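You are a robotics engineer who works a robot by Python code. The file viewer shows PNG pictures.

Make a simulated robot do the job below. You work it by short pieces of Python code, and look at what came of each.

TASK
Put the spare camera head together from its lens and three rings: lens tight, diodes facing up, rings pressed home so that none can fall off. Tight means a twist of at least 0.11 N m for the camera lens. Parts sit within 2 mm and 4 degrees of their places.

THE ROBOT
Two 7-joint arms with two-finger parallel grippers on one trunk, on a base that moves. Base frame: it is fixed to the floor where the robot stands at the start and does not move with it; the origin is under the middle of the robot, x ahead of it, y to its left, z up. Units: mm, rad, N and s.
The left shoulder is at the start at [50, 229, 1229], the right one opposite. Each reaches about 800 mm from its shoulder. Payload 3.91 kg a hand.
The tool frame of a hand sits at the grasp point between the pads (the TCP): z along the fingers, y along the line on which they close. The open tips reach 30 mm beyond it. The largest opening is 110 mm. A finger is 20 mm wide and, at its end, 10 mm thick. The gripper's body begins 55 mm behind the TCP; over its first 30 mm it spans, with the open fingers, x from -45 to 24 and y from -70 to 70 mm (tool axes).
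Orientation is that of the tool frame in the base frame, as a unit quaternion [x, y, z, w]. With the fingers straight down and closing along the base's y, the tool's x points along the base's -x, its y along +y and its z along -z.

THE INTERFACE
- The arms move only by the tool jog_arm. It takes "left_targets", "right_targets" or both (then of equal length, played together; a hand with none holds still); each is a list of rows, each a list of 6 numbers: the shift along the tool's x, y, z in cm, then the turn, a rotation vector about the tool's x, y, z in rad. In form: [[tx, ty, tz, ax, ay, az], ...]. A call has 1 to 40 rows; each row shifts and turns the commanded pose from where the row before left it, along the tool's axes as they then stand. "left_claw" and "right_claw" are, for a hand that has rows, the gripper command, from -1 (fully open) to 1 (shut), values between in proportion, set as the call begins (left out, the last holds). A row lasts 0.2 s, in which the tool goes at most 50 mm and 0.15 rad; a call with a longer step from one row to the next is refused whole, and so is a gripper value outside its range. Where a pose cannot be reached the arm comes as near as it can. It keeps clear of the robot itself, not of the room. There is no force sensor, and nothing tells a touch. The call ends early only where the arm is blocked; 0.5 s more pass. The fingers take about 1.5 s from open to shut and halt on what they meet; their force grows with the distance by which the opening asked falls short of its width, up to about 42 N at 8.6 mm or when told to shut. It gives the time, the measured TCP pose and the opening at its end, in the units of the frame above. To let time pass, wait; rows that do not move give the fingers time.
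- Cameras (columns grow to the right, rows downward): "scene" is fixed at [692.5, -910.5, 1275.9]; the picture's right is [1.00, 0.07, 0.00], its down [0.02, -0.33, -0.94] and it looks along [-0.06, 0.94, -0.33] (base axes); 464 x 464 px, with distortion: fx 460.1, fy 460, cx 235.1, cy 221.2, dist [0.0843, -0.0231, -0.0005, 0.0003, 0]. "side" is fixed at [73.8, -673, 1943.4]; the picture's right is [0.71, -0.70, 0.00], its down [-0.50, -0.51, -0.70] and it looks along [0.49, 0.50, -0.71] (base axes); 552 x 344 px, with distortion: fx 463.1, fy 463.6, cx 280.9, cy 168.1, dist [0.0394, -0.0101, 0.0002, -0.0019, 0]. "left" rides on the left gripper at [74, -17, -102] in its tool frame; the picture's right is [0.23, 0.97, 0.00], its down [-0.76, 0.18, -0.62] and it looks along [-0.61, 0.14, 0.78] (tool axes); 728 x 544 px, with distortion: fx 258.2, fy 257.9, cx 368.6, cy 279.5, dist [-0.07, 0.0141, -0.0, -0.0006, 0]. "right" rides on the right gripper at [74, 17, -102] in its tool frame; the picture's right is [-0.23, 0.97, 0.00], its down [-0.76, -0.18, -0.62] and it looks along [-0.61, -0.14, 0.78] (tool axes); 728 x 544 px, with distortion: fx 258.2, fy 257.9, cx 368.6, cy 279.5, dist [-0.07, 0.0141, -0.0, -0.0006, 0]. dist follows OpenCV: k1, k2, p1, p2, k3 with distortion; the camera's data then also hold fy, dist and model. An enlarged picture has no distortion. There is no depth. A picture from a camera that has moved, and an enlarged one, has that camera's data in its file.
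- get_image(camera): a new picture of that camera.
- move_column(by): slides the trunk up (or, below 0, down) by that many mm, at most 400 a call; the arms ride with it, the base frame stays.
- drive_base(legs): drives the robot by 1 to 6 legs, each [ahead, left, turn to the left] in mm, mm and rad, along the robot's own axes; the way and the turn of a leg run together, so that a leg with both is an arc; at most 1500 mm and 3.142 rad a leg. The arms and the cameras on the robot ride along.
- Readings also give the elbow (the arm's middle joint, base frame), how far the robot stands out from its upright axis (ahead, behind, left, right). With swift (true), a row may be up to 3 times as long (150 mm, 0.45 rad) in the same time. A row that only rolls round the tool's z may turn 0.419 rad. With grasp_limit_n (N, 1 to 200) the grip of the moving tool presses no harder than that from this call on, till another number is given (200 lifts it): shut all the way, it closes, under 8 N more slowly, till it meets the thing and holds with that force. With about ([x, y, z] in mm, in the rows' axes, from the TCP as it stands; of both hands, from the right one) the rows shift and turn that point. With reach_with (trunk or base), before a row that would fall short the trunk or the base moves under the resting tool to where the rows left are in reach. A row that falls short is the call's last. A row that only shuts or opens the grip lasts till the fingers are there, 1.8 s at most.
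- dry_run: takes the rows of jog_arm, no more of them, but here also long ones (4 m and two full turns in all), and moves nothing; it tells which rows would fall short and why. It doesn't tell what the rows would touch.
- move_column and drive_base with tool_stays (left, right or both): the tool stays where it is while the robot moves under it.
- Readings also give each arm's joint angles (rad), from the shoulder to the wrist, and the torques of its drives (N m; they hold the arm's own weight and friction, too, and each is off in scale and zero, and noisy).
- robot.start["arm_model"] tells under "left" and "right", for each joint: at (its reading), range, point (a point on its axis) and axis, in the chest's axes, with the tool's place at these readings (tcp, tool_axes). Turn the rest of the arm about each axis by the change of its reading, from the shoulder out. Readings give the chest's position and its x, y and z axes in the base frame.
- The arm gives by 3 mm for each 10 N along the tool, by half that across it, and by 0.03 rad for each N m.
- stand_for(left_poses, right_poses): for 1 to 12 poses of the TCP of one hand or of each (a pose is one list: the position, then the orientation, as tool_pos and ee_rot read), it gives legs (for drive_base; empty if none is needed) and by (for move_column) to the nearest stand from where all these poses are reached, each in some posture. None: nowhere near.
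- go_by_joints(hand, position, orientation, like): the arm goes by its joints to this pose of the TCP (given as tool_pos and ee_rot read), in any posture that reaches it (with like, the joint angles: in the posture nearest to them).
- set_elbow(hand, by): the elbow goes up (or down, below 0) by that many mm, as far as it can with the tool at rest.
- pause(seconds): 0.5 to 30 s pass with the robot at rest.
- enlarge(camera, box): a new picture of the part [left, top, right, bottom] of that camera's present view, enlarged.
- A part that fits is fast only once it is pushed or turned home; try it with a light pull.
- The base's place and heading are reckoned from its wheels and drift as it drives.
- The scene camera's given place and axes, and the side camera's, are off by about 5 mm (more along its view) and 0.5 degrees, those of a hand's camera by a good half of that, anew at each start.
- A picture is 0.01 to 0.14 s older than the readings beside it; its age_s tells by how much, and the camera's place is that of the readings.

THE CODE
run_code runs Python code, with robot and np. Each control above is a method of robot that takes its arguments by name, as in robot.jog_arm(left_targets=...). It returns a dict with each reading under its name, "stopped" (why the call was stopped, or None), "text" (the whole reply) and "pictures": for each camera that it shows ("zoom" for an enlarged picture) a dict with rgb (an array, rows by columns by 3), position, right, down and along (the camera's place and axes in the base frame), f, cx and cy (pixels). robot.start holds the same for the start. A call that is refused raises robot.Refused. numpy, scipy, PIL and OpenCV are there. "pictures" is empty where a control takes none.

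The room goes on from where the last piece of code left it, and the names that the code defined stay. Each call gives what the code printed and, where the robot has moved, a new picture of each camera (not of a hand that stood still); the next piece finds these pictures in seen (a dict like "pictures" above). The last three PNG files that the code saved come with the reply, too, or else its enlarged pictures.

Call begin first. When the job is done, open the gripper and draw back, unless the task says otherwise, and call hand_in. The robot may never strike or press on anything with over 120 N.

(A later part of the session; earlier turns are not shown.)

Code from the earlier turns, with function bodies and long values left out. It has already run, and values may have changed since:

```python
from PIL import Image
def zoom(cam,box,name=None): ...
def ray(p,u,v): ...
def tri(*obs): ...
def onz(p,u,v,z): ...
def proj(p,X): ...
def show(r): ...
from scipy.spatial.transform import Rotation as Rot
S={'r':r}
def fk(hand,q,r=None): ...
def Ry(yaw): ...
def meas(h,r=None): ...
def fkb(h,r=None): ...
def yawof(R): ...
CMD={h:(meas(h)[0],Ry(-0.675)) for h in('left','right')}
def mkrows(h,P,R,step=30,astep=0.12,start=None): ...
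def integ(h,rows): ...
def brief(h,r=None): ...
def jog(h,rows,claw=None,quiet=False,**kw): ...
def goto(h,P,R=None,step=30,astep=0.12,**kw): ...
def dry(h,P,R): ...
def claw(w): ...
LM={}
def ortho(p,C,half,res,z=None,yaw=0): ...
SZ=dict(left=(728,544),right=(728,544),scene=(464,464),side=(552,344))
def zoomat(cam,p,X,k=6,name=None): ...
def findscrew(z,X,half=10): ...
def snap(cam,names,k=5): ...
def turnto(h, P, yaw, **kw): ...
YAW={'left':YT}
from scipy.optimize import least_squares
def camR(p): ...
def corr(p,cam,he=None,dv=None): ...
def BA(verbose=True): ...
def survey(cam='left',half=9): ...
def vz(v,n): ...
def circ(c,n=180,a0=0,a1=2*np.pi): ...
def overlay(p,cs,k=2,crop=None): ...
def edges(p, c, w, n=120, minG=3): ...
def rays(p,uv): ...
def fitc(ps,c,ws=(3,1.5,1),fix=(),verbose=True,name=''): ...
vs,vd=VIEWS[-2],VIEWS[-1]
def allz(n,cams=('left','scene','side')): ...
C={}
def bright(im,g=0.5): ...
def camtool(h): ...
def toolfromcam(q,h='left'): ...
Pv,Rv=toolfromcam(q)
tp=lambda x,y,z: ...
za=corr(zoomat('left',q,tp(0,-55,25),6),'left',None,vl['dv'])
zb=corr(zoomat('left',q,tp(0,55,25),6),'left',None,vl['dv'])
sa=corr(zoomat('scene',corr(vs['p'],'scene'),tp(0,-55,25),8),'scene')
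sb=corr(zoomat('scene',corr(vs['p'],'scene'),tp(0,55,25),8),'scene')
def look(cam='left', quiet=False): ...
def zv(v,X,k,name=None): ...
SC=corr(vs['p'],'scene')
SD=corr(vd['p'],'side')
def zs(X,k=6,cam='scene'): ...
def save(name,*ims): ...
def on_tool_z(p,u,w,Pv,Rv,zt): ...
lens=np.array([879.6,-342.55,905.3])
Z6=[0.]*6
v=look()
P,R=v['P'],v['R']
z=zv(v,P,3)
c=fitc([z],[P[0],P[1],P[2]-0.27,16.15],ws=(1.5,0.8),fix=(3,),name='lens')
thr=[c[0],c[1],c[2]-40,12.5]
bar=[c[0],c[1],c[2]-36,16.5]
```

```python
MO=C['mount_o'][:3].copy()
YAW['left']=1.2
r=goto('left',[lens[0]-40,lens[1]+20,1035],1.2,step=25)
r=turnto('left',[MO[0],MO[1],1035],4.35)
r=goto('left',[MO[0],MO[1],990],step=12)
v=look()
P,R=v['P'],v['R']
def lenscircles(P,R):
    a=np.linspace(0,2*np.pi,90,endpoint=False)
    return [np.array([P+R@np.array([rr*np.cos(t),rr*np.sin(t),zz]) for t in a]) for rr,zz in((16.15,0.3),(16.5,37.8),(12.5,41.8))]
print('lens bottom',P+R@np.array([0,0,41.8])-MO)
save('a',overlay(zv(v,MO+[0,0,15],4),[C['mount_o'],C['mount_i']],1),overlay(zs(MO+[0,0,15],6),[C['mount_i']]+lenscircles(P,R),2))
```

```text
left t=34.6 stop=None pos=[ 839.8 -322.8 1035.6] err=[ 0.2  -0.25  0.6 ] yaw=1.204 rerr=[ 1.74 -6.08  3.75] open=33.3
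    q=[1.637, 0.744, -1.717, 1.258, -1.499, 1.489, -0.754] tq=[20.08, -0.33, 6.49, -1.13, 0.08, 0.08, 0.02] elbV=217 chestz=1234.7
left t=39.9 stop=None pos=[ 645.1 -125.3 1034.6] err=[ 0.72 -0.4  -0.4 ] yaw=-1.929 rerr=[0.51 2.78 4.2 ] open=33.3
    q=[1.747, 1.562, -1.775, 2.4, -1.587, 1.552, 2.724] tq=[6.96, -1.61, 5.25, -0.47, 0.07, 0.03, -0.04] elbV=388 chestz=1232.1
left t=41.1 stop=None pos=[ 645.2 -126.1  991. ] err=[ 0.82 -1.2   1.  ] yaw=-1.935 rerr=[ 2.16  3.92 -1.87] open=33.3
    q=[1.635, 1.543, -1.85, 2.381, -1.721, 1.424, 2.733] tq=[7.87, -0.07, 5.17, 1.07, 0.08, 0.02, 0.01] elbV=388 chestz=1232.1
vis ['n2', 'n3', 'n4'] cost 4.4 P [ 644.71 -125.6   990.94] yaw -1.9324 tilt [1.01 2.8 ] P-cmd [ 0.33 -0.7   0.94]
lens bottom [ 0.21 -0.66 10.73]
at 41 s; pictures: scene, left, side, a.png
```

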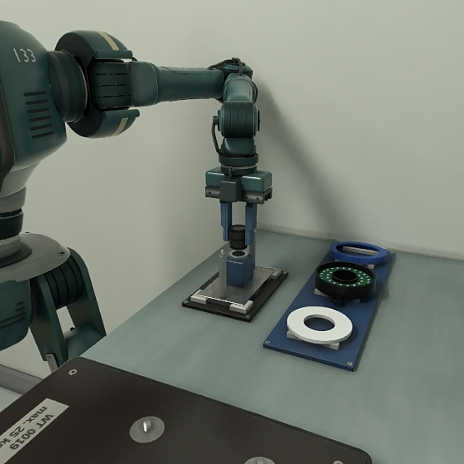

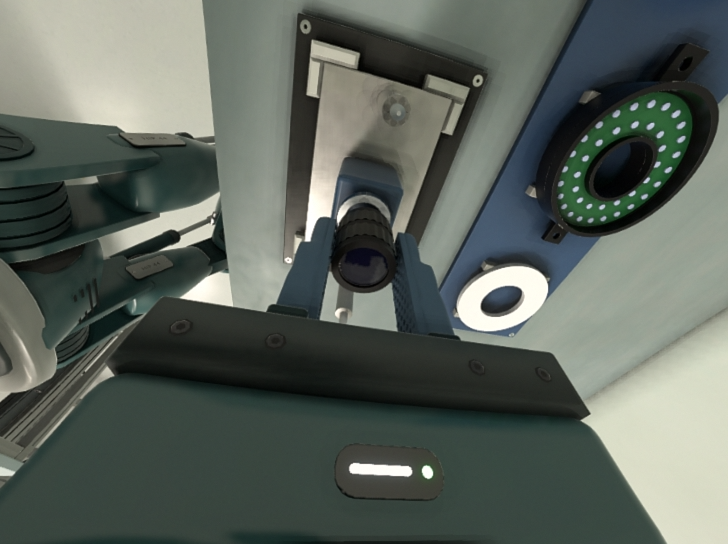

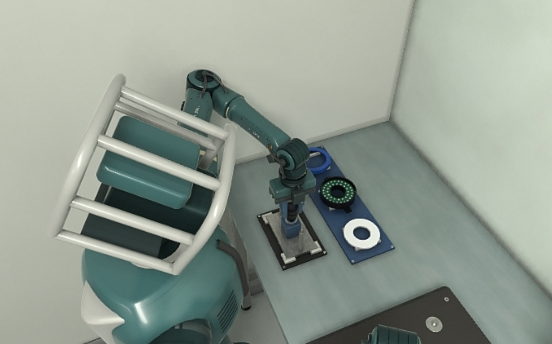

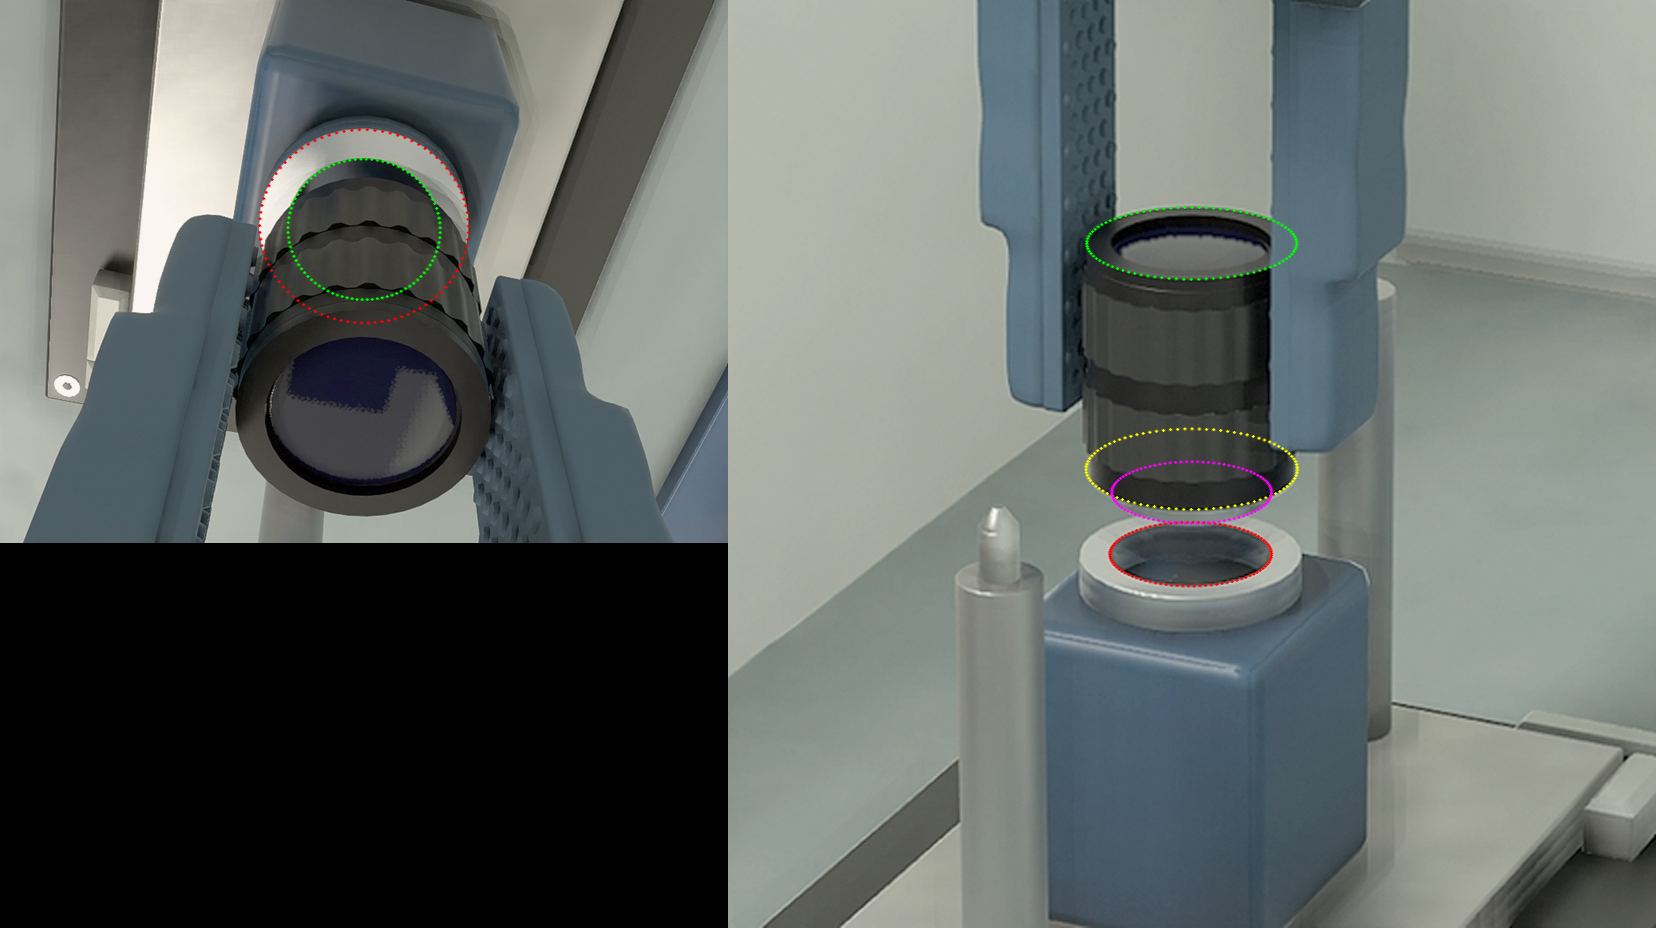

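```python
def shift(d,h='left',step=5,**kw): return goto(h,CMD[h][0]+np.array(d,float),step=step,**kw)
def lensstate(v=None,zguess=None):
    v=v or look()
    P,R=v['P'],v['R']
    z=zv(v,P,3);s_=zs(MO+[0,0,20],6)
    c=fitc([z,s_],[P[0],P[1],zguess or P[2]-0.3,16.15],ws=(1.2,0.6),fix=(3,),verbose=False)
    print('lens top-MO',c[:3]-MO,'gap %.2f'%(c[2]-37.5-MO[2]),'in tool',R.T@(c[:3]-P))
    return v,c,z,s_
r=shift([-0.2,0.66,-9])
v,c,z,s_=lensstate()
e=MO[:2]-(v['P']+v['R']@np.array([0,0,41.8]))[:2];print(e)
r=shift([e[0],e[1],-2])
v,c,z,s_=lensstate()
save('a',z['rgb'],overlay(s_,[c],2))
```

```text
left t=41.8 stop=None pos=[ 644.6 -125.2  981.1] err=[ 0.42 -0.96  0.1 ] yaw=-1.931 rerr=[-0.51 -2.78  2.56] open=33.3
    q=[1.611, 1.541, -1.864, 2.381, -1.758, 1.398, 2.74] tq=[7.23, 0.16, 5.08, 1.35, -0.08, 0.01, 0.04] elbV=386 chestz=1232.1
vis ['n2', 'n3', 'n4'] cost 3.1 P [ 644.4  -124.87  981.77] yaw -1.9320 tilt [ 2.15 -3.4 ] P-cmd [ 0.22 -0.62  0.77]
lens top-MO [ 0.06  0.24 43.21] gap 5.71 in tool [ 0.2  -0.04  0.16]
[-0.16 -0.13]
left t=42.4 stop=None pos=[ 645.6 -124.4  979.2] err=[ 1.58 -0.03  0.2 ] yaw=-1.931 rerr=[ 2.27 -3.29  2.56] open=33.3
    q=[1.606, 1.538, -1.868, 2.377, -1.763, 1.395, 2.742] tq=[6.91, -0.88, 5.23, 1.19, 0.14, -0.47, 0.04] elbV=389 chestz=1232.2
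vis ['n2', 'n3', 'n4'] cost 4.0 P [ 644.46 -124.79  979.97] yaw -1.9319 tilt [ 3.32 -3.63] P-cmd [ 0.45 -0.42  0.97]
lens top-MO [ 0.05  0.3  41.33] gap 3.83 in tool [ 0.17 -0.1   0.23]
at 42 s; pictures: scene, left, side, a.png
```

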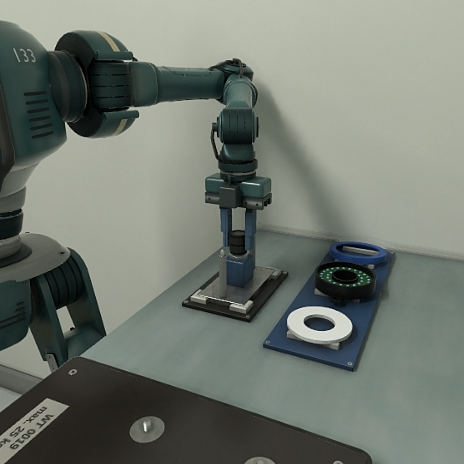

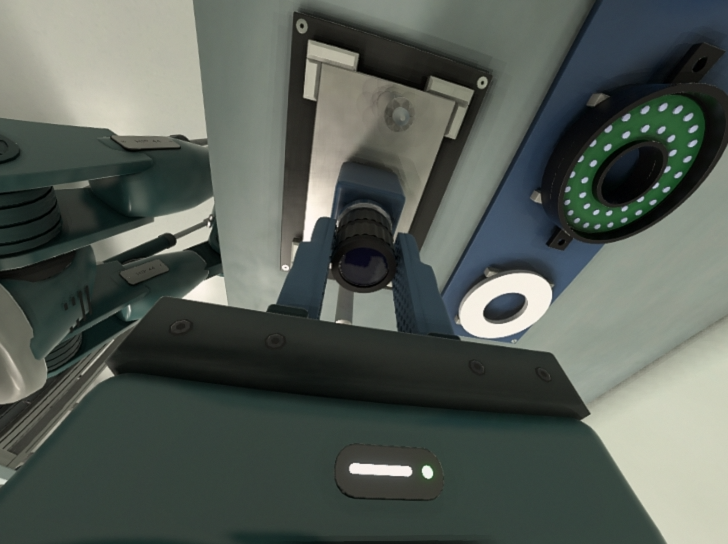

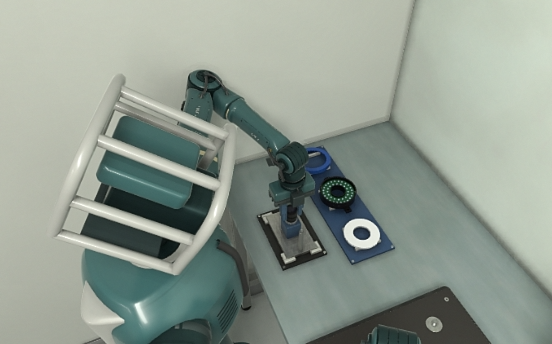

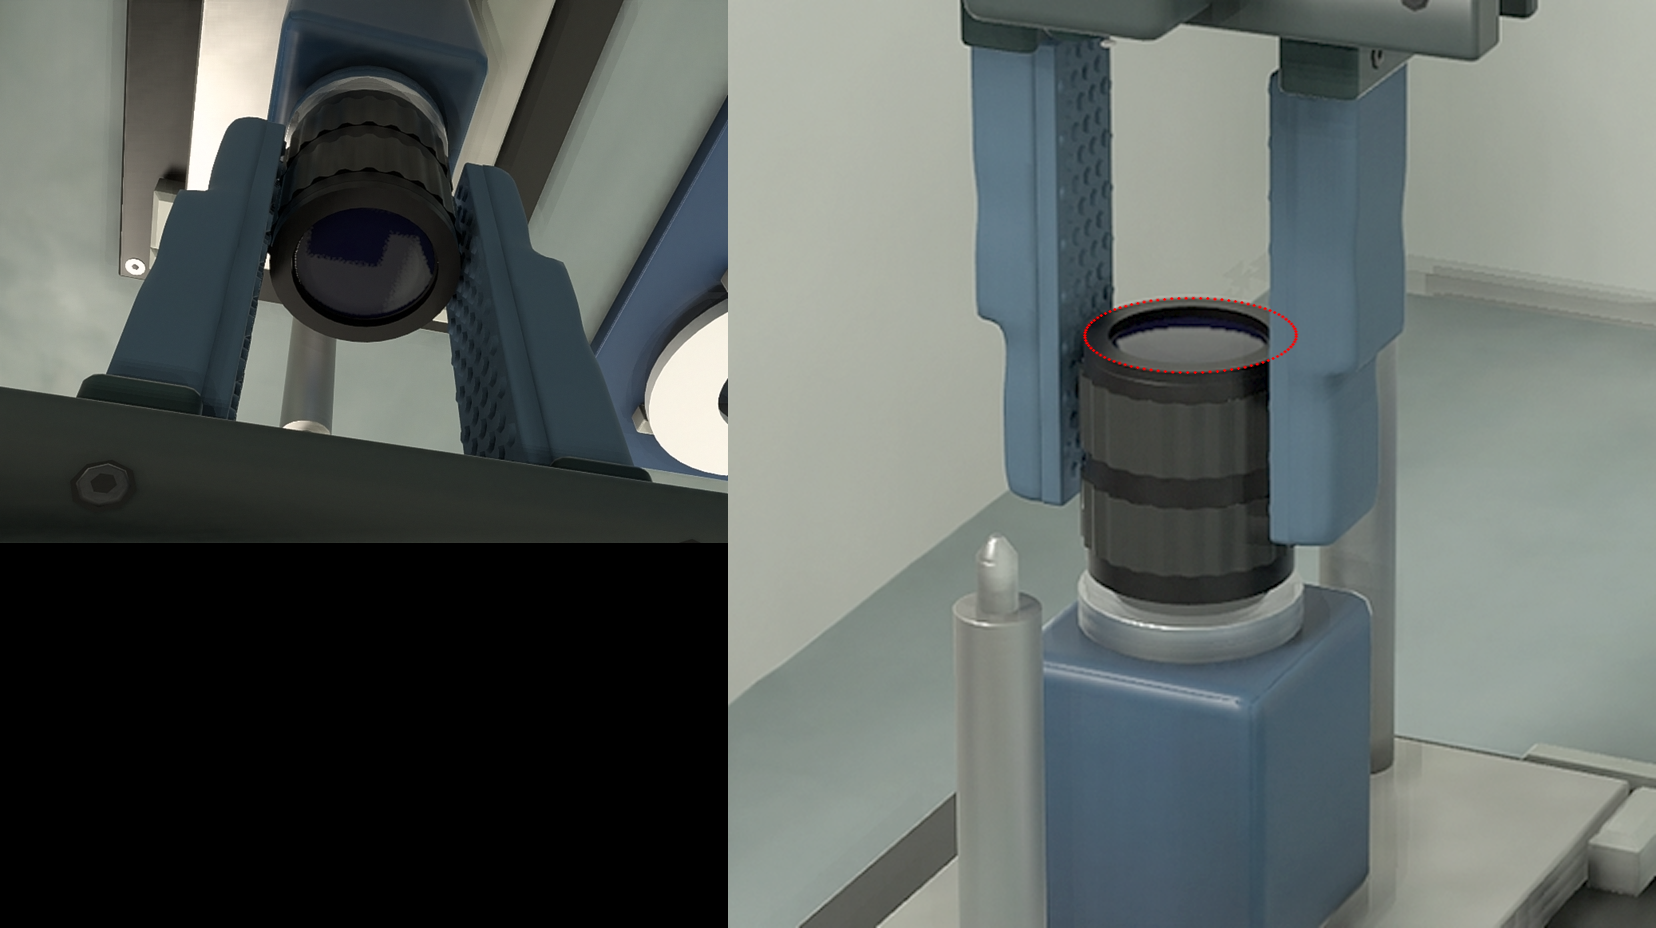

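```python
for i in range(2):
    r=shift([0,0,-1.2])
    v,c,z,s_=lensstate()
save('a',z['rgb'],overlay(s_,[c],2))
```

```text
left t=42.8 stop=None pos=[ 645.6 -124.4  979.2] err=[ 1.58 -0.03  1.4 ] yaw=-1.931 rerr=[ 2.27 -3.29  2.56] open=33.3
    q=[1.606, 1.538, -1.868, 2.379, -1.765, 1.393, 2.742] tq=[5.63, -0.16, 4.85, 1.24, -0.16, -0.34, -0.02] elbV=389 chestz=1232.2
vis ['n2', 'n3', 'n4'] cost 3.8 P [ 644.4  -124.65  979.99] yaw -1.9319 tilt [ 2.38 -4.15] P-cmd [ 0.39 -0.28  2.19]
lens top-MO [ 0.01  0.4  41.31] gap 3.81 in tool [ 0.13 -0.07  0.29]
left t=43.1 stop=None pos=[ 645.6 -124.4  979.2] err=[ 1.58 -0.03  2.6 ] yaw=-1.931 rerr=[ 2.27 -3.29  2.56] open=33.3
    q=[1.606, 1.539, -1.866, 2.377, -1.765, 1.393, 2.742] tq=[5.11, -0.69, 4.02, 1.4, -0.1, -0.46, 0.01] elbV=389 chestz=1232.2
vis ['n2', 'n3', 'n4'] cost 3.5 P [ 644.39 -124.69  979.96] yaw -1.9320 tilt [ 2.35 -4.26] P-cmd [ 0.38 -0.32  3.36]
lens top-MO [-0.    0.38 41.31] gap 3.81 in tool [ 0.14 -0.07  0.25]
at 43 s; pictures: scene, side, a.png
```

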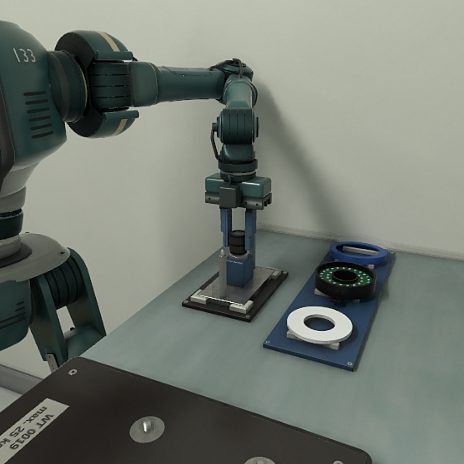

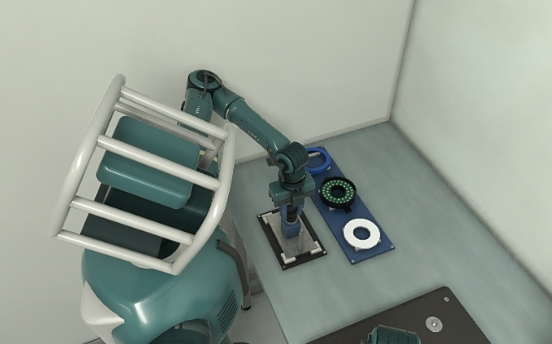

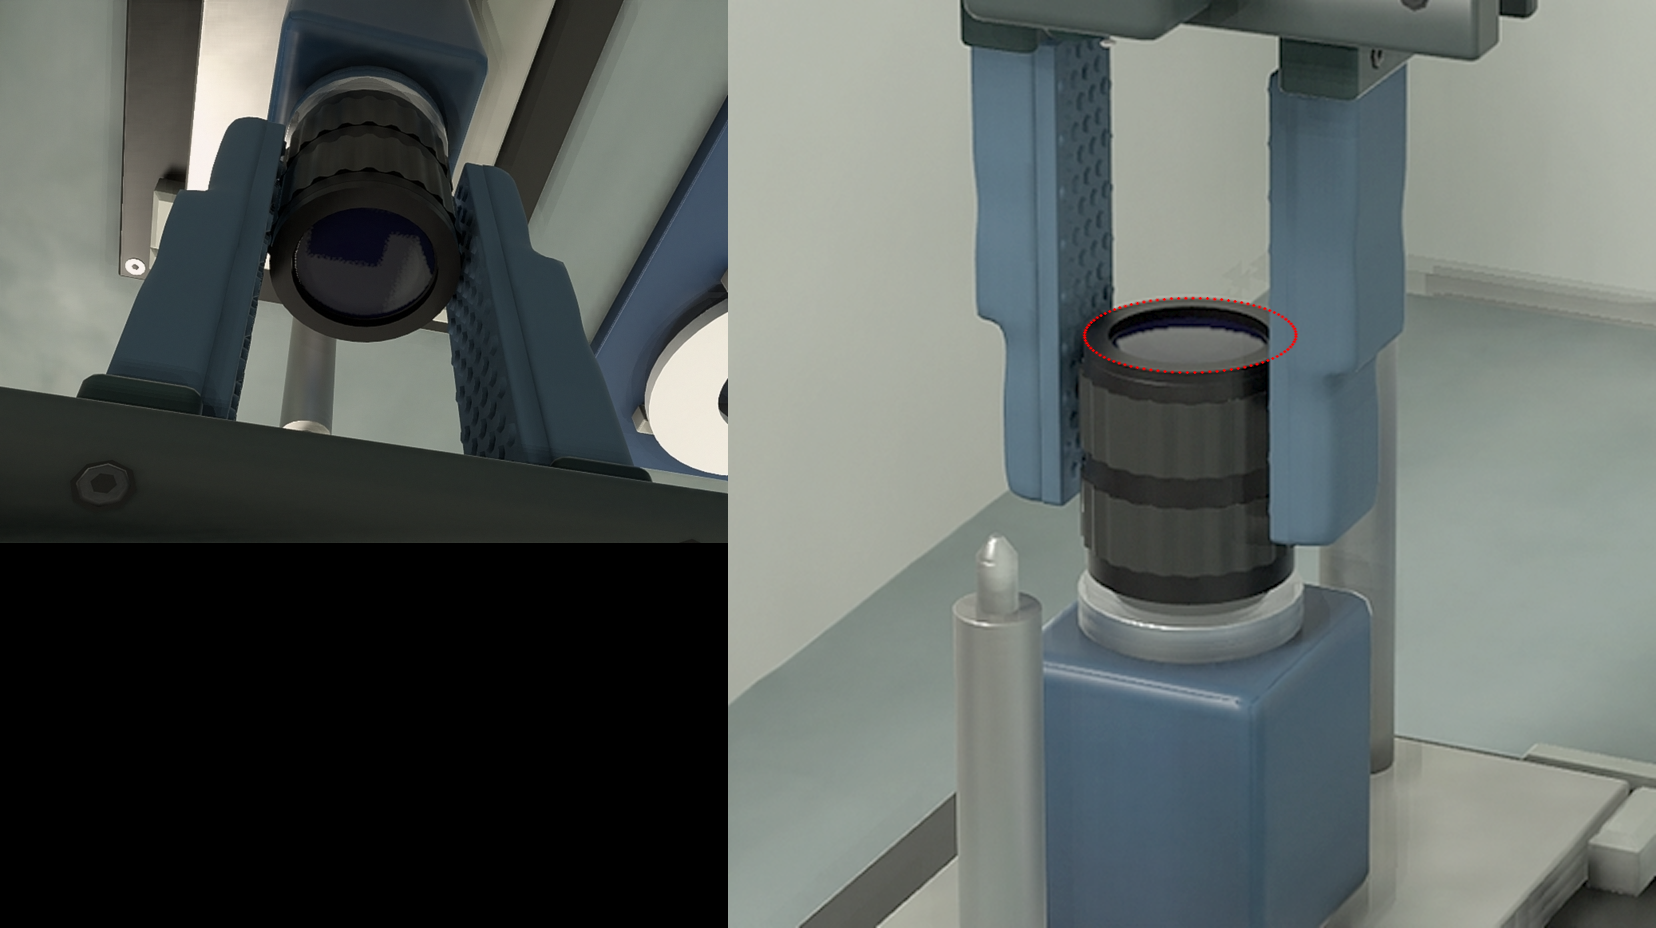

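```python
def twist(a,astep=0.12,dz=0,**kw):
    n=int(np.ceil(abs(a)/astep)); YAW['left']-=a
    return jog('left',[[0,0,dz/10/n,0,0,a/n]]*n,**kw)
def tq7(n=6):
    out=[]
    for i in range(n):
        r=robot.pause(seconds=0.5); out.append(r['left_joint torques'])
    return np.array(out)
print(tq7(4))
for i in range(4):
    r=twist(0.75)
    v,c,z,s_=lensstate()
save('a',z['rgb'],overlay(s_,[c],2))
```

```text
[[ 5.95 -0.68  3.83  1.37  0.01 -0.29  0.01]
 [ 5.71  0.06  4.07  1.31 -0.07 -0.3  -0.01]
 [ 5.99 -0.36  4.04  0.76 -0.03 -0.29  0.03]
 [ 5.85 -0.63  3.67  0.9  -0.04 -0.28  0.02]]
left t=46.9 stop=None pos=[ 645.6 -124.6  979. ] err=[ 1.58 -0.23  2.4 ] yaw=-2.684 rerr=[ 3.31 -5.39 -0.46] open=33.3
    q=[1.562, 1.539, -1.824, 2.379, -1.766, 1.393, 1.99] tq=[5.24, -0.51, 4.34, 1.12, -0.12, -0.2, -0.02] elbV=387 chestz=1232.1
vis ['n1', 'n3', 't1', 't3'] cost 8.8 P [ 644.46 -124.89  980.11] yaw -2.6807 tilt [ 1.3  -5.18] P-cmd [ 0.44 -0.52  3.51]
lens top-MO [ 0.09  0.08 41.36] gap 3.86 in tool [ 0.03 -0.06  0.35]
left t=48.6 stop=None pos=[ 645.6 -124.7  978.9] err=[ 1.58 -0.33  2.3 ] yaw=2.850 rerr=[-2.56 -3.67  0.44] open=33.3
    q=[1.517, 1.538, -1.798, 2.374, -1.78, 1.377, 1.243] tq=[5.33, 0.22, 3.84, 0.93, -0.16, -0.49, 0.01] elbV=389 chestz=1237.6
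vis ['n1', 'n2', 't1'] cost 5.4 P [ 644.03 -124.66  979.66] yaw 2.8539 tilt [-3.1  -7.19] P-cmd [ 0.02 -0.3   3.06]
lens top-MO [-0.12  0.28 41.1 ] gap 3.60 in tool [ 0.2  -0.11  0.16]
left t=50.3 stop=None pos=[ 645.6 -124.9  978.8] err=[ 1.58 -0.53  2.2 ] yaw=2.102 rerr=[ 1.73 -0.99  1.56] open=33.3
    q=[1.478, 1.532, -1.758, 2.372, -1.778, 1.382, 0.492] tq=[5.32, 0.16, 4.26, 1.26, -0.19, -0.57, 0.01] elbV=388 chestz=1237.6
vis ['n1', 'n2', 't2'] cost 4.4 P [ 644.37 -124.48  979.6 ] yaw 2.1015 tilt [-0.15 -1.12] P-cmd [ 0.36 -0.11  3.  ]
lens top-MO [ 0.07  0.35 40.98] gap 3.48 in tool [ 0.1  -0.03  0.22]
left t=52.0 stop=None pos=[ 645.5 -124.9  978.7] err=[ 1.48 -0.53  2.1 ] yaw=1.350 rerr=[-1.56 -1.25 -0.21] open=33.3
    q=[1.44, 1.536, -1.719, 2.372, -1.778, 1.381, -0.26] tq=[4.8, 0.62, 3.82, 1.08, -0.06, -0.49, 0.0] elbV=386 chestz=1237.6
vis ['n1', 'n2', 'n4'] cost 5.7 P [ 644.34 -124.49  979.45] yaw 1.3498 tilt [-1.52 -2.33] P-cmd [ 0.33 -0.12  2.85]
lens top-MO [-0.09  0.21 40.95] gap 3.45 in tool [0.21 0.01 0.1 ]
at 52 s; pictures: scene, left, side, a.png
```

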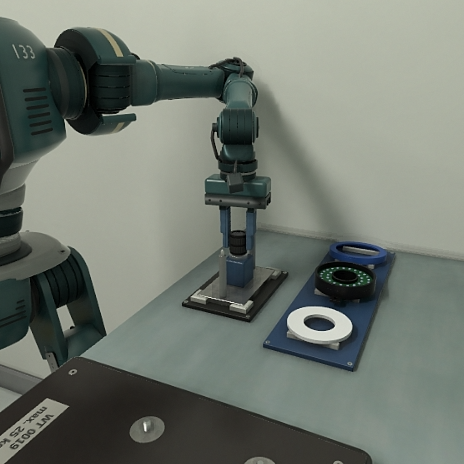

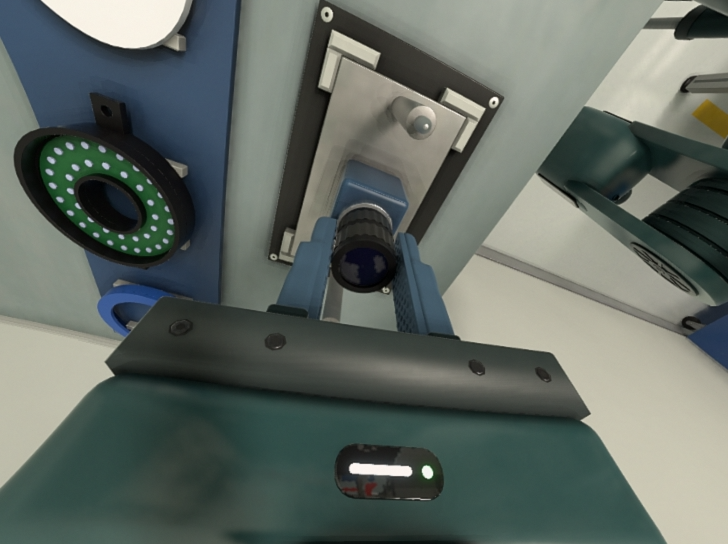

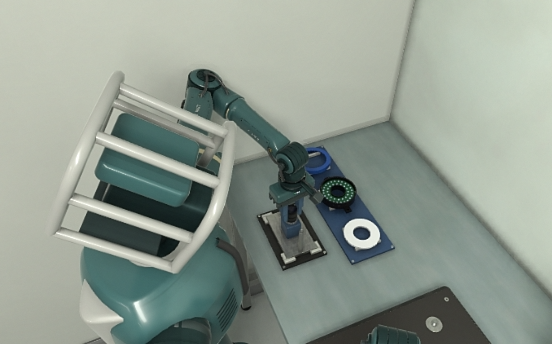

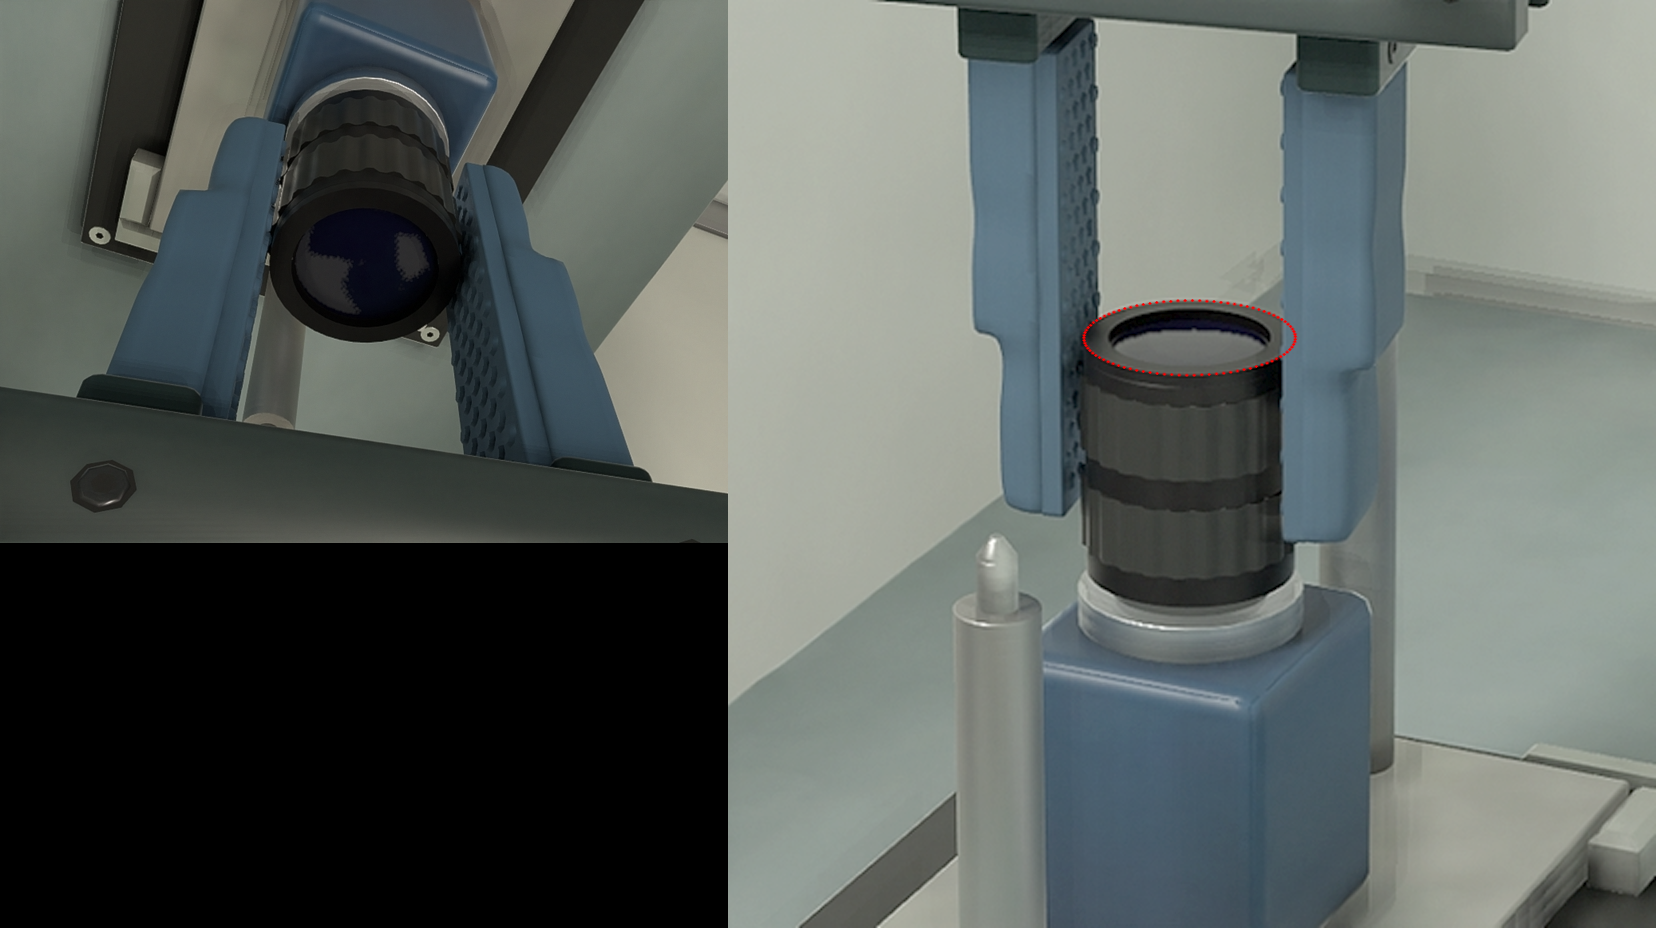

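```python
for i in range(2):
    r=twist(1.2,dz=-0.15)
    v,c,z,s_=lensstate()
TURN=5.4
r=shift([0,0,3.8])
v,c,z,s_=lensstate()
save('a',z['rgb'],overlay(s_,[c],2))
```

```text
left t=54.3 stop=None pos=[ 644.2 -124.9  978.9] err=[ 0.18 -0.53  2.15] yaw=0.148 rerr=[-1.99 -0.15 -1.83] open=33.3
    q=[1.381, 1.538, -1.66, 2.372, -1.778, 1.381, -1.463] tq=[5.02, 0.89, 4.21, 0.89, -0.1, -0.44, -0.02] elbV=387 chestz=1237.6
vis ['n1', 'n3', 't1', 'n4', 't3'] cost 11.3 P [ 644.46 -124.64  979.41] yaw 0.1541 tilt [-1.41 -0.61] P-cmd [ 0.45 -0.27  2.66]
lens top-MO [-0.05  0.24 40.8 ] gap 3.30 in tool [0.13 0.   0.22]
left t=56.6 stop=None pos=[ 644.3 -124.7  978.8] err=[ 0.28 -0.33  1.9 ] yaw=-1.052 rerr=[ 1.    1.73 -1.69] open=33.3
    q=[1.325, 1.538, -1.604, 2.37, -1.777, 1.384, -2.667] tq=[5.05, 0.72, 4.03, 1.05, -0.12, -0.35, -0.03] elbV=385 chestz=1237.6
vis ['n3', 'n4'] cost 10.2 P [ 644.55 -124.79  979.22] yaw -1.0487 tilt [0.07 1.87] P-cmd [ 0.54 -0.42  2.32]
lens top-MO [ 0.1   0.23 40.64] gap 3.14 in tool [ 0.14 -0.    0.18]
left t=57.0 stop=None pos=[ 644.3 -124.7  978.8] err=[ 0.28 -0.33 -1.9 ] yaw=-1.052 rerr=[-0.73  2.73 -1.69] open=33.3
    q=[1.325, 1.538, -1.602, 2.374, -1.775, 1.386, -2.667] tq=[8.86, 1.78, 6.13, 2.07, -0.21, 0.04, 0.08] elbV=385 chestz=1237.0
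vis ['n3', 'n4'] cost 0.9 P [ 644.6  -124.81  979.23] yaw -1.0533 tilt [0.45 2.71] P-cmd [ 0.58 -0.44 -1.47]
lens top-MO [ 0.11  0.22 40.68] gap 3.18 in tool [ 0.17 -0.03  0.15]
at 57 s; pictures: scene, left, side, a.png
```

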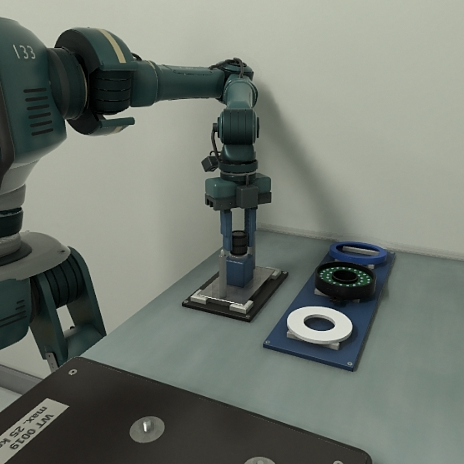

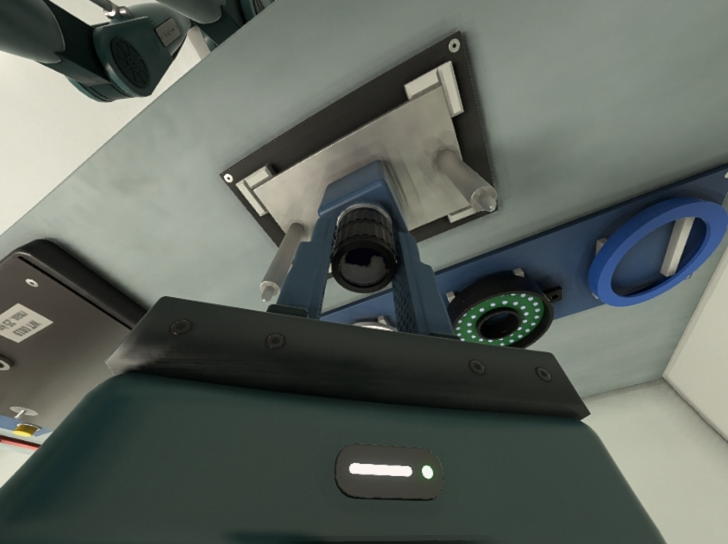

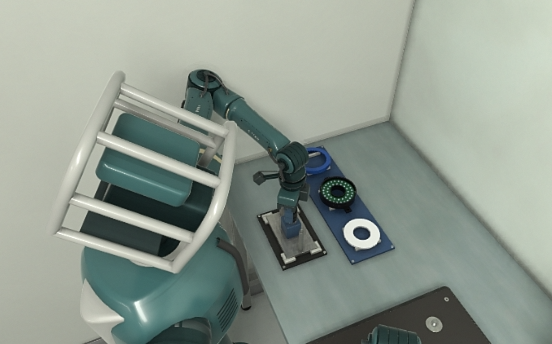

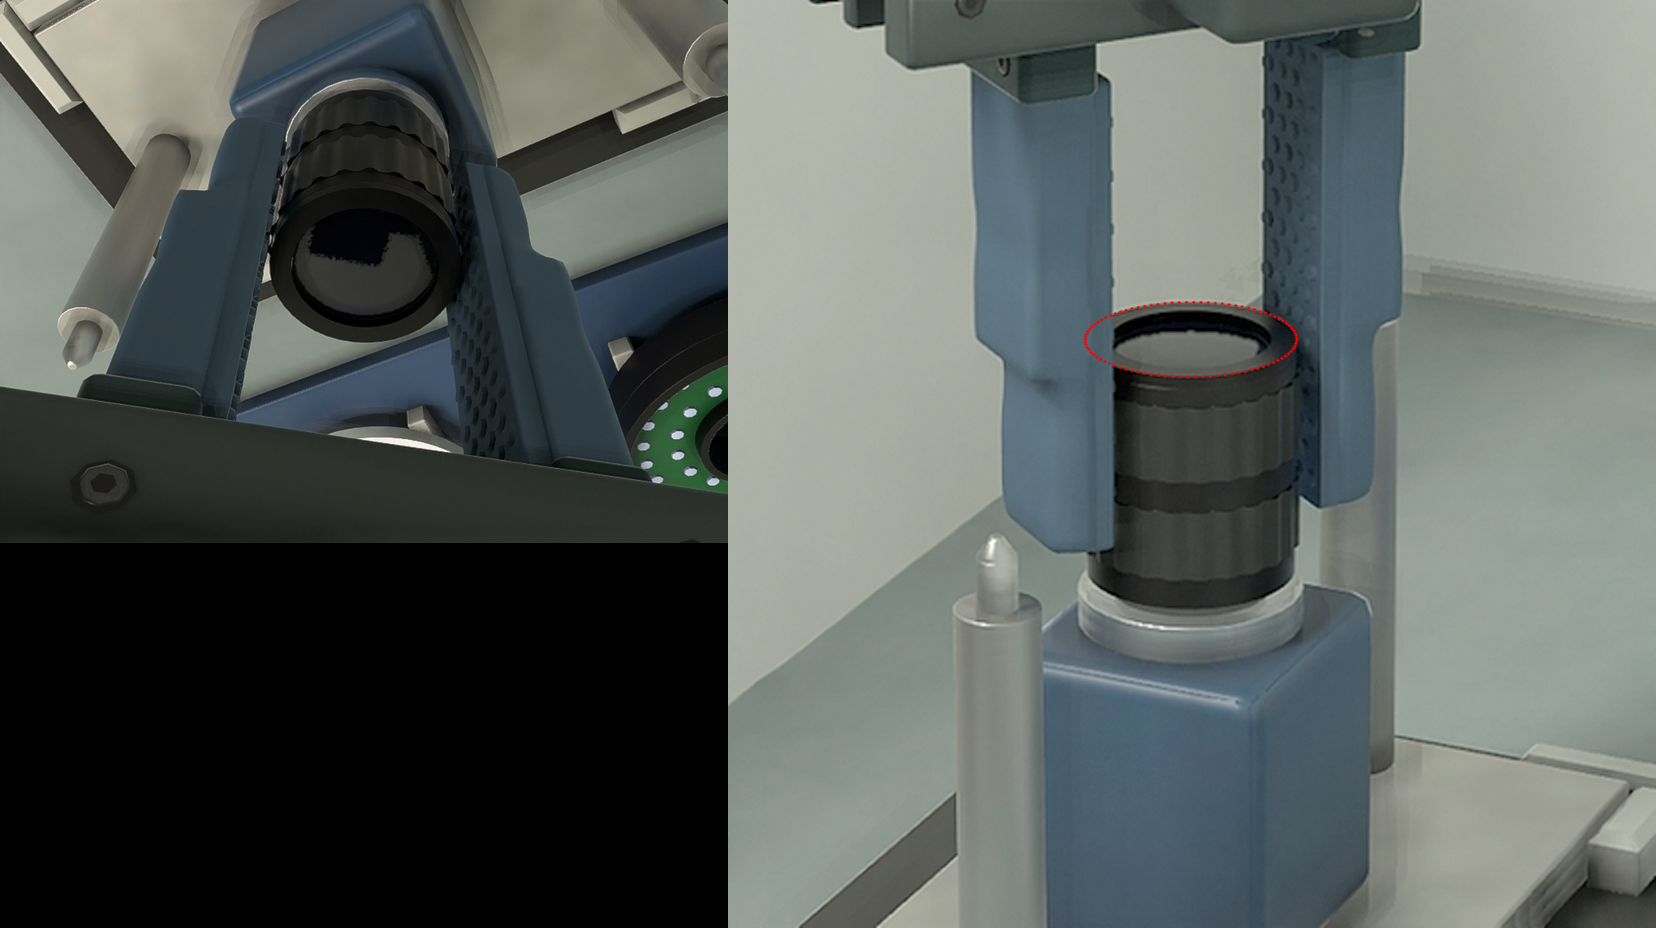

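```python
r=shift([0,0,-2.4],quiet=True)
def rewind():
    jog('left',[Z6],claw=claw(50),quiet=True)
    twist(YAW['left']-4.35,astep=0.3,quiet=True)
    jog('left',[Z6],claw=1,grasp_limit_n=12)
for k in range(3):
    rewind()
    bad=False
    for i in range(3):
        r=twist(1.8,astep=0.15,dz=0.227); TURN+=1.8
        if r['stopped'] or r['left_joint torques'][6]<-0.14: bad=True;break
    v,c,z,s_=lensstate()
    print('TURN',TURN)
    if bad: break
save('a',z['rgb'],overlay(s_,[c],2))
```

```text
left t=63.9 stop=None pos=[ 644.3 -125.2  978.4] err=[ 0.28 -0.83  0.1 ] yaw=-1.936 rerr=[ 2.78 -0.51 -3.01] open=33.2
    q=[1.07, 1.532, -1.346, 2.372, -1.784, 1.396, 2.737] tq=[6.84, 2.78, 4.82, 1.43, -0.03, 0.02, 0.05] elbV=386 chestz=1237.3
left t=66.7 stop=None pos=[ 645.3 -124.6  976.9] err=[ 1.28 -0.23 -1.17] yaw=2.545 rerr=[-0.   -0.   -5.11] open=33.2
    q=[1.011, 1.536, -1.286, 2.374, -1.787, 1.393, 0.932] tq=[6.81, 3.22, 5.09, 1.56, -0.07, -0.14, 0.0] elbV=387 chestz=1237.3
left t=69.4 stop=None pos=[ 645.7 -125.   977.4] err=[ 1.68 -0.63 -0.45] yaw=0.743 rerr=[-0.73  1.86 -7.18] open=33.2
    q=[0.956, 1.536, -1.232, 2.37, -1.784, 1.393, -0.874] tq=[6.67, 3.01, 5.12, 1.18, -0.05, 0.02, -0.03] elbV=387 chestz=1237.3
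left t=72.5 stop=None pos=[ 645.5 -125.5  977.2] err=[ 1.48 -1.13 -0.42] yaw=-1.054 rerr=[ 1.    1.73 -4.42] open=33.2
    q=[0.908, 1.529, -1.183, 2.37, -1.785, 1.401, -2.665] tq=[7.99, 3.74, 5.57, 1.53, -0.04, 0.11, 0.11] elbV=387 chestz=1237.3
vis ['n3', 'n4'] cost 0.8 P [ 644.65 -125.28  978.17] yaw -1.0514 tilt [ 2.51 -0.09] P-cmd [ 0.63 -0.91  0.55]
lens top-MO [-0.01  0.19 39.87] gap 2.37 in tool [ 0.62  0.04 -0.1 ]
TURN 10.8
left t=79.5 stop=None pos=[ 644.4 -125.8  978.5] err=[ 0.38 -1.43  0.88] yaw=-1.933 rerr=[-0.   -0.   -0.23] open=32.9
    q=[0.738, 1.531, -1.009, 2.374, -1.789, 1.405, 2.738] tq=[7.16, 3.85, 4.78, 1.5, 0.09, 0.11, 0.03] elbV=386 chestz=1237.3
left t=82.4 stop=None pos=[ 644.3 -125.5  978.3] err=[ 0.28 -1.13  0.91] yaw=2.547 rerr=[-1.33  2.5  -3.2 ] open=32.9
    q=[0.707, 1.531, -0.977, 2.374, -1.787, 1.405, 0.929] tq=[6.8, 4.5, 5.01, 1.75, -0.1, -0.05, -0.01] elbV=386 chestz=1237.3
left t=85.2 stop=None pos=[ 644.6 -125.5  978.1] err=[ 0.58 -1.13  0.93] yaw=0.747 rerr=[ 1.86  0.73 -2.73] open=32.9
    q=[0.679, 1.529, -0.949, 2.372, -1.789, 1.41, -0.871] tq=[6.62, 3.75, 4.74, 1.35, -0.01, -0.03, -0.04] elbV=386 chestz=1237.3
left t=87.9 stop=None pos=[ 643.2 -124.8  977.8] err=[-0.82 -0.43  0.86] yaw=-1.050 rerr=[-0.   -0.    0.04] open=32.9
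    q=[0.656, 1.527, -0.927, 2.374, -1.792, 1.41, -2.665] tq=[6.19, 4.46, 4.93, 1.35, 0.24, -0.15, 0.04] elbV=386 chestz=1237.3
vis ['n3', 'n4'] cost 5.5 P [ 644.64 -124.95  978.15] yaw -1.0488 tilt [0.86 1.06] P-cmd [ 0.62 -0.58  1.21]
lens top-MO [-0.14  0.52 39.22] gap 1.72 in tool [ 0.69 -0.06  0.53]
TURN 16.200000000000003
left t=94.4 stop=None pos=[ 643.  -124.9  977.8] err=[-1.02 -0.53  0.86] yaw=-1.933 rerr=[-3.29 -2.27 -0.23] open=33.4
    q=[0.531, 1.524, -0.798, 2.374, -1.794, 1.414, 2.731] tq=[6.94, 4.77, 4.81, 1.62, -0.02, 0.03, -0.03] elbV=387 chestz=1237.3
left t=97.8 stop=None pos=[ 642.9 -124.5  977.6] err=[-1.12 -0.13  0.89] yaw=2.553 rerr=[-1.33  2.5   3.12] open=33.4
    q=[0.518, 1.524, -0.787, 2.374, -1.791, 1.417, 0.934] tq=[9.54, 5.86, 6.55, 2.29, 0.06, 0.17, 0.06] elbV=387 chestz=1237.2
left t=101.1 stop=None pos=[ 643.6 -124.5  977.4] err=[-0.42 -0.13  0.92] yaw=0.754 rerr=[ 2.59 -1.13  3.59] open=33.4
    q=[0.51, 1.52, -0.777, 2.372, -1.796, 1.421, -0.864] tq=[10.49, 5.74, 7.45, 2.44, 0.11, 0.12, 0.01] elbV=387 chestz=1237.2
left t=104.1 stop=None pos=[ 643.5 -124.5  977.6] err=[-0.52 -0.13  1.34] yaw=-1.050 rerr=[-1.   -1.73  0.04] open=33.4
    q=[0.501, 1.525, -0.768, 2.374, -1.794, 1.414, -2.67] tq=[8.94, 5.89, 6.73, 2.82, -0.01, 0.09, 0.0] elbV=389 chestz=1237.3
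vis ['n3', 'n4'] cost 7.4 P [ 644.77 -124.46  978.09] yaw -1.0507 tilt [-1.8  -1.28] P-cmd [ 0.75 -0.09  1.83]
lens top-MO [ 0.05  0.93 38.79] gap 1.29 in tool [ 0.59 -0.04  0.9 ]
TURN 21.600000000000005
at 104 s; pictures: scene, side, a.png
```

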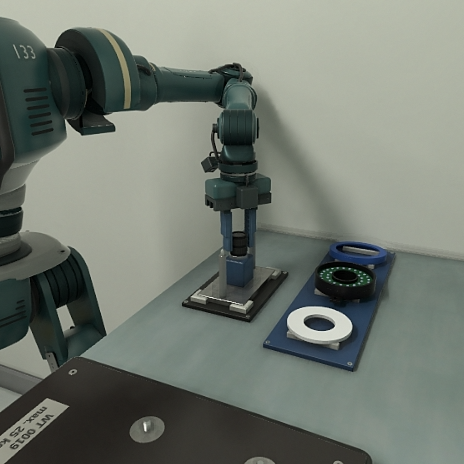

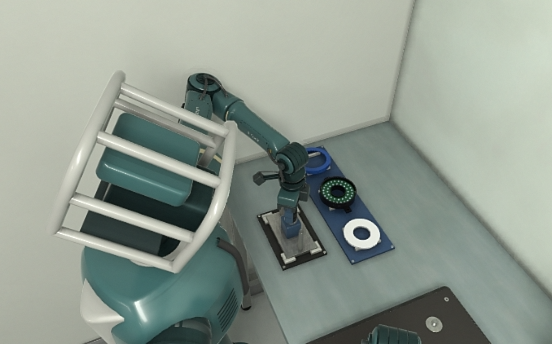

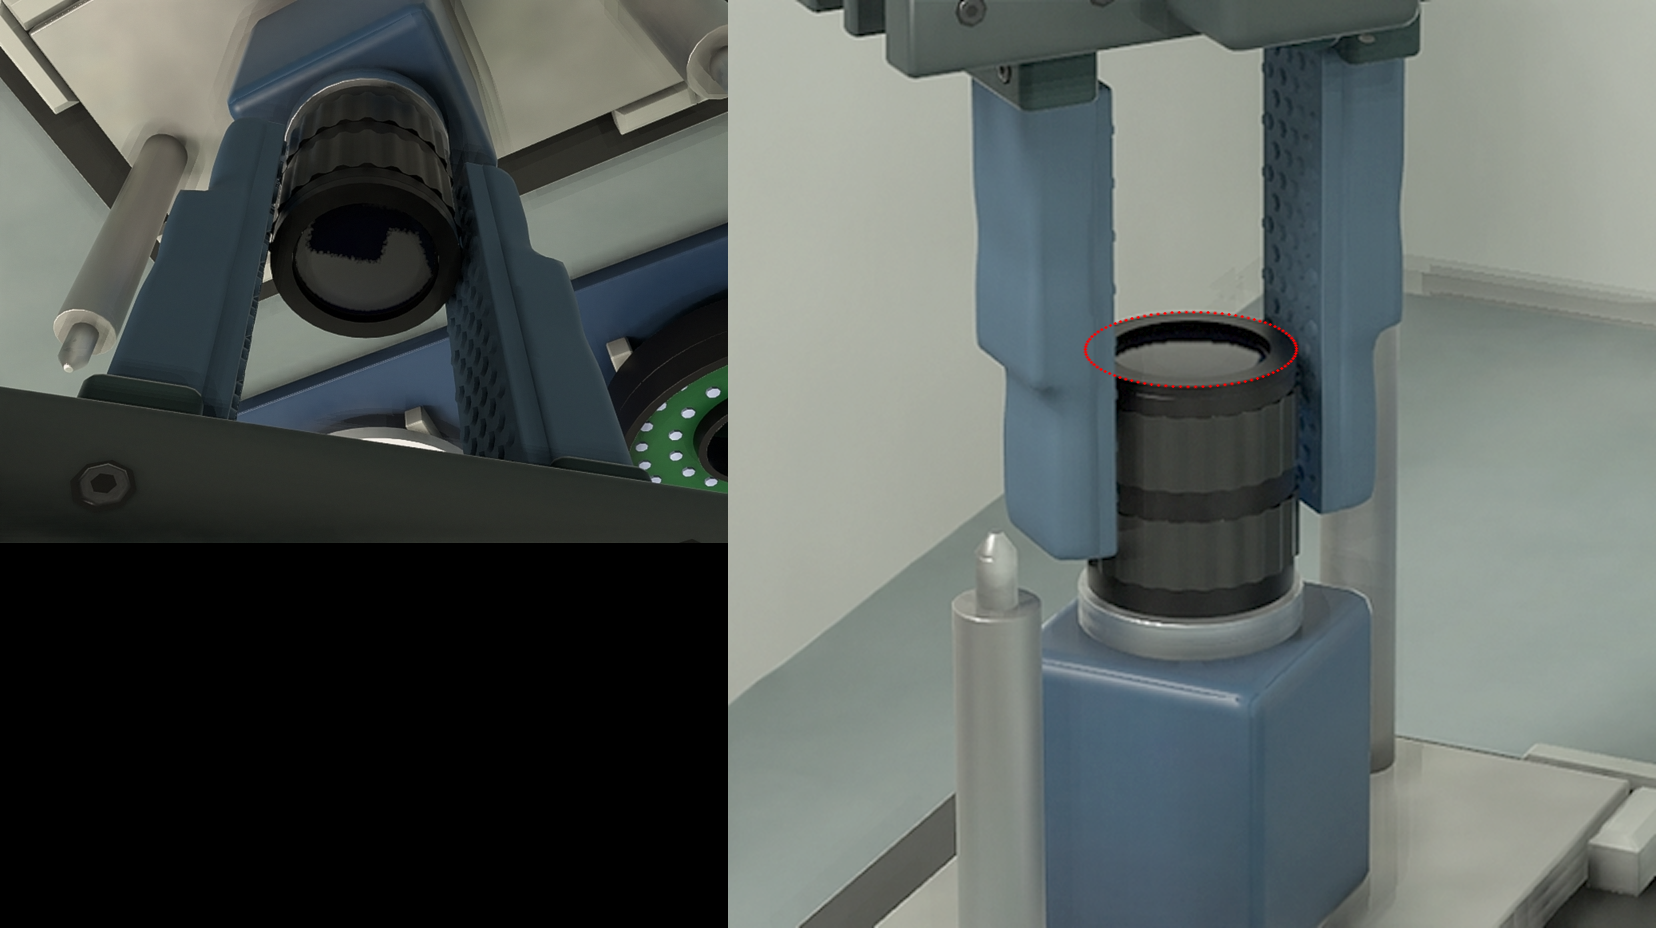

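```python
done=False
for k in range(2):
    rewind()
    for i in range(18):
        r=twist(0.3,astep=0.1,dz=0.038,quiet=True); TURN+=0.3
        t7=r['left_joint torques'][6]
        print('%.1f:%.2f(%.0f)'%(TURN,t7,1000*Rot.from_matrix(meas('left')[1]@CMD['left'][1].T).as_rotvec()[2]),end=' ')
        if r['stopped']: done=True;break
        if t7<-0.1:
            t=tq7(3)[:,6];print(t)
            if t.mean()<-0.07: done=True;break
    print();brief('left')
    v,c,z,s_=lensstate()
    if done: break
save('a',z['rgb'],overlay(s_,[c],2))
```

```text
left t=111.1 stop=None pos=[ 643.2 -123.9  978.2] err=[-0.82  0.47  1.94] yaw=-1.931 rerr=[ 0.63 -4.43  2.56] open=33.5
    q=[0.4, 1.517, -0.665, 2.374, -1.801, 1.426, 2.737] tq=[7.29, 5.06, 4.8, 1.73, 0.07, 0.05, 0.03] elbV=388 chestz=1237.3
21.9:-0.01(0) 22.2:-0.02(1) 22.5:0.07(3) 22.8:-0.02(4) 23.1:-0.01(-2) 23.4:-0.02(1) 23.7:-0.02(-2) 24.0:-0.04(-2) 24.3:-0.03(1) 24.6:-0.04(-0) 24.9:-0.12(4) [-0.02 -0.01  0.  ]
25.2:-0.04(-1) 25.5:-0.11(6) [-0.1  -0.14 -0.07]

left t=125.4 stop=None pos=[ 645.  -125.2  978.2] err=[ 0.98 -0.83  2.44] yaw=0.456 rerr=[-0.45  1.95  6.  ] open=33.6
    q=[0.408, 1.52, -0.667, 2.372, -1.791, 1.424, -1.168] tq=[7.05, 5.38, 5.32, 2.56, 0.43, 0.22, -0.11] elbV=389 chestz=1237.3
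vis ['n1', 'n3', 't1', 't3'] cost 5.5 P [ 645.23 -124.12  979.51] yaw 0.4556 tilt [-0.74  1.52] P-cmd [1.21 0.25 3.75]
lens top-MO [ 0.85  1.22 40.19] gap 2.69 in tool [-0.2   0.39  0.93]
at 127 s; pictures: scene, left, side, a.png
```

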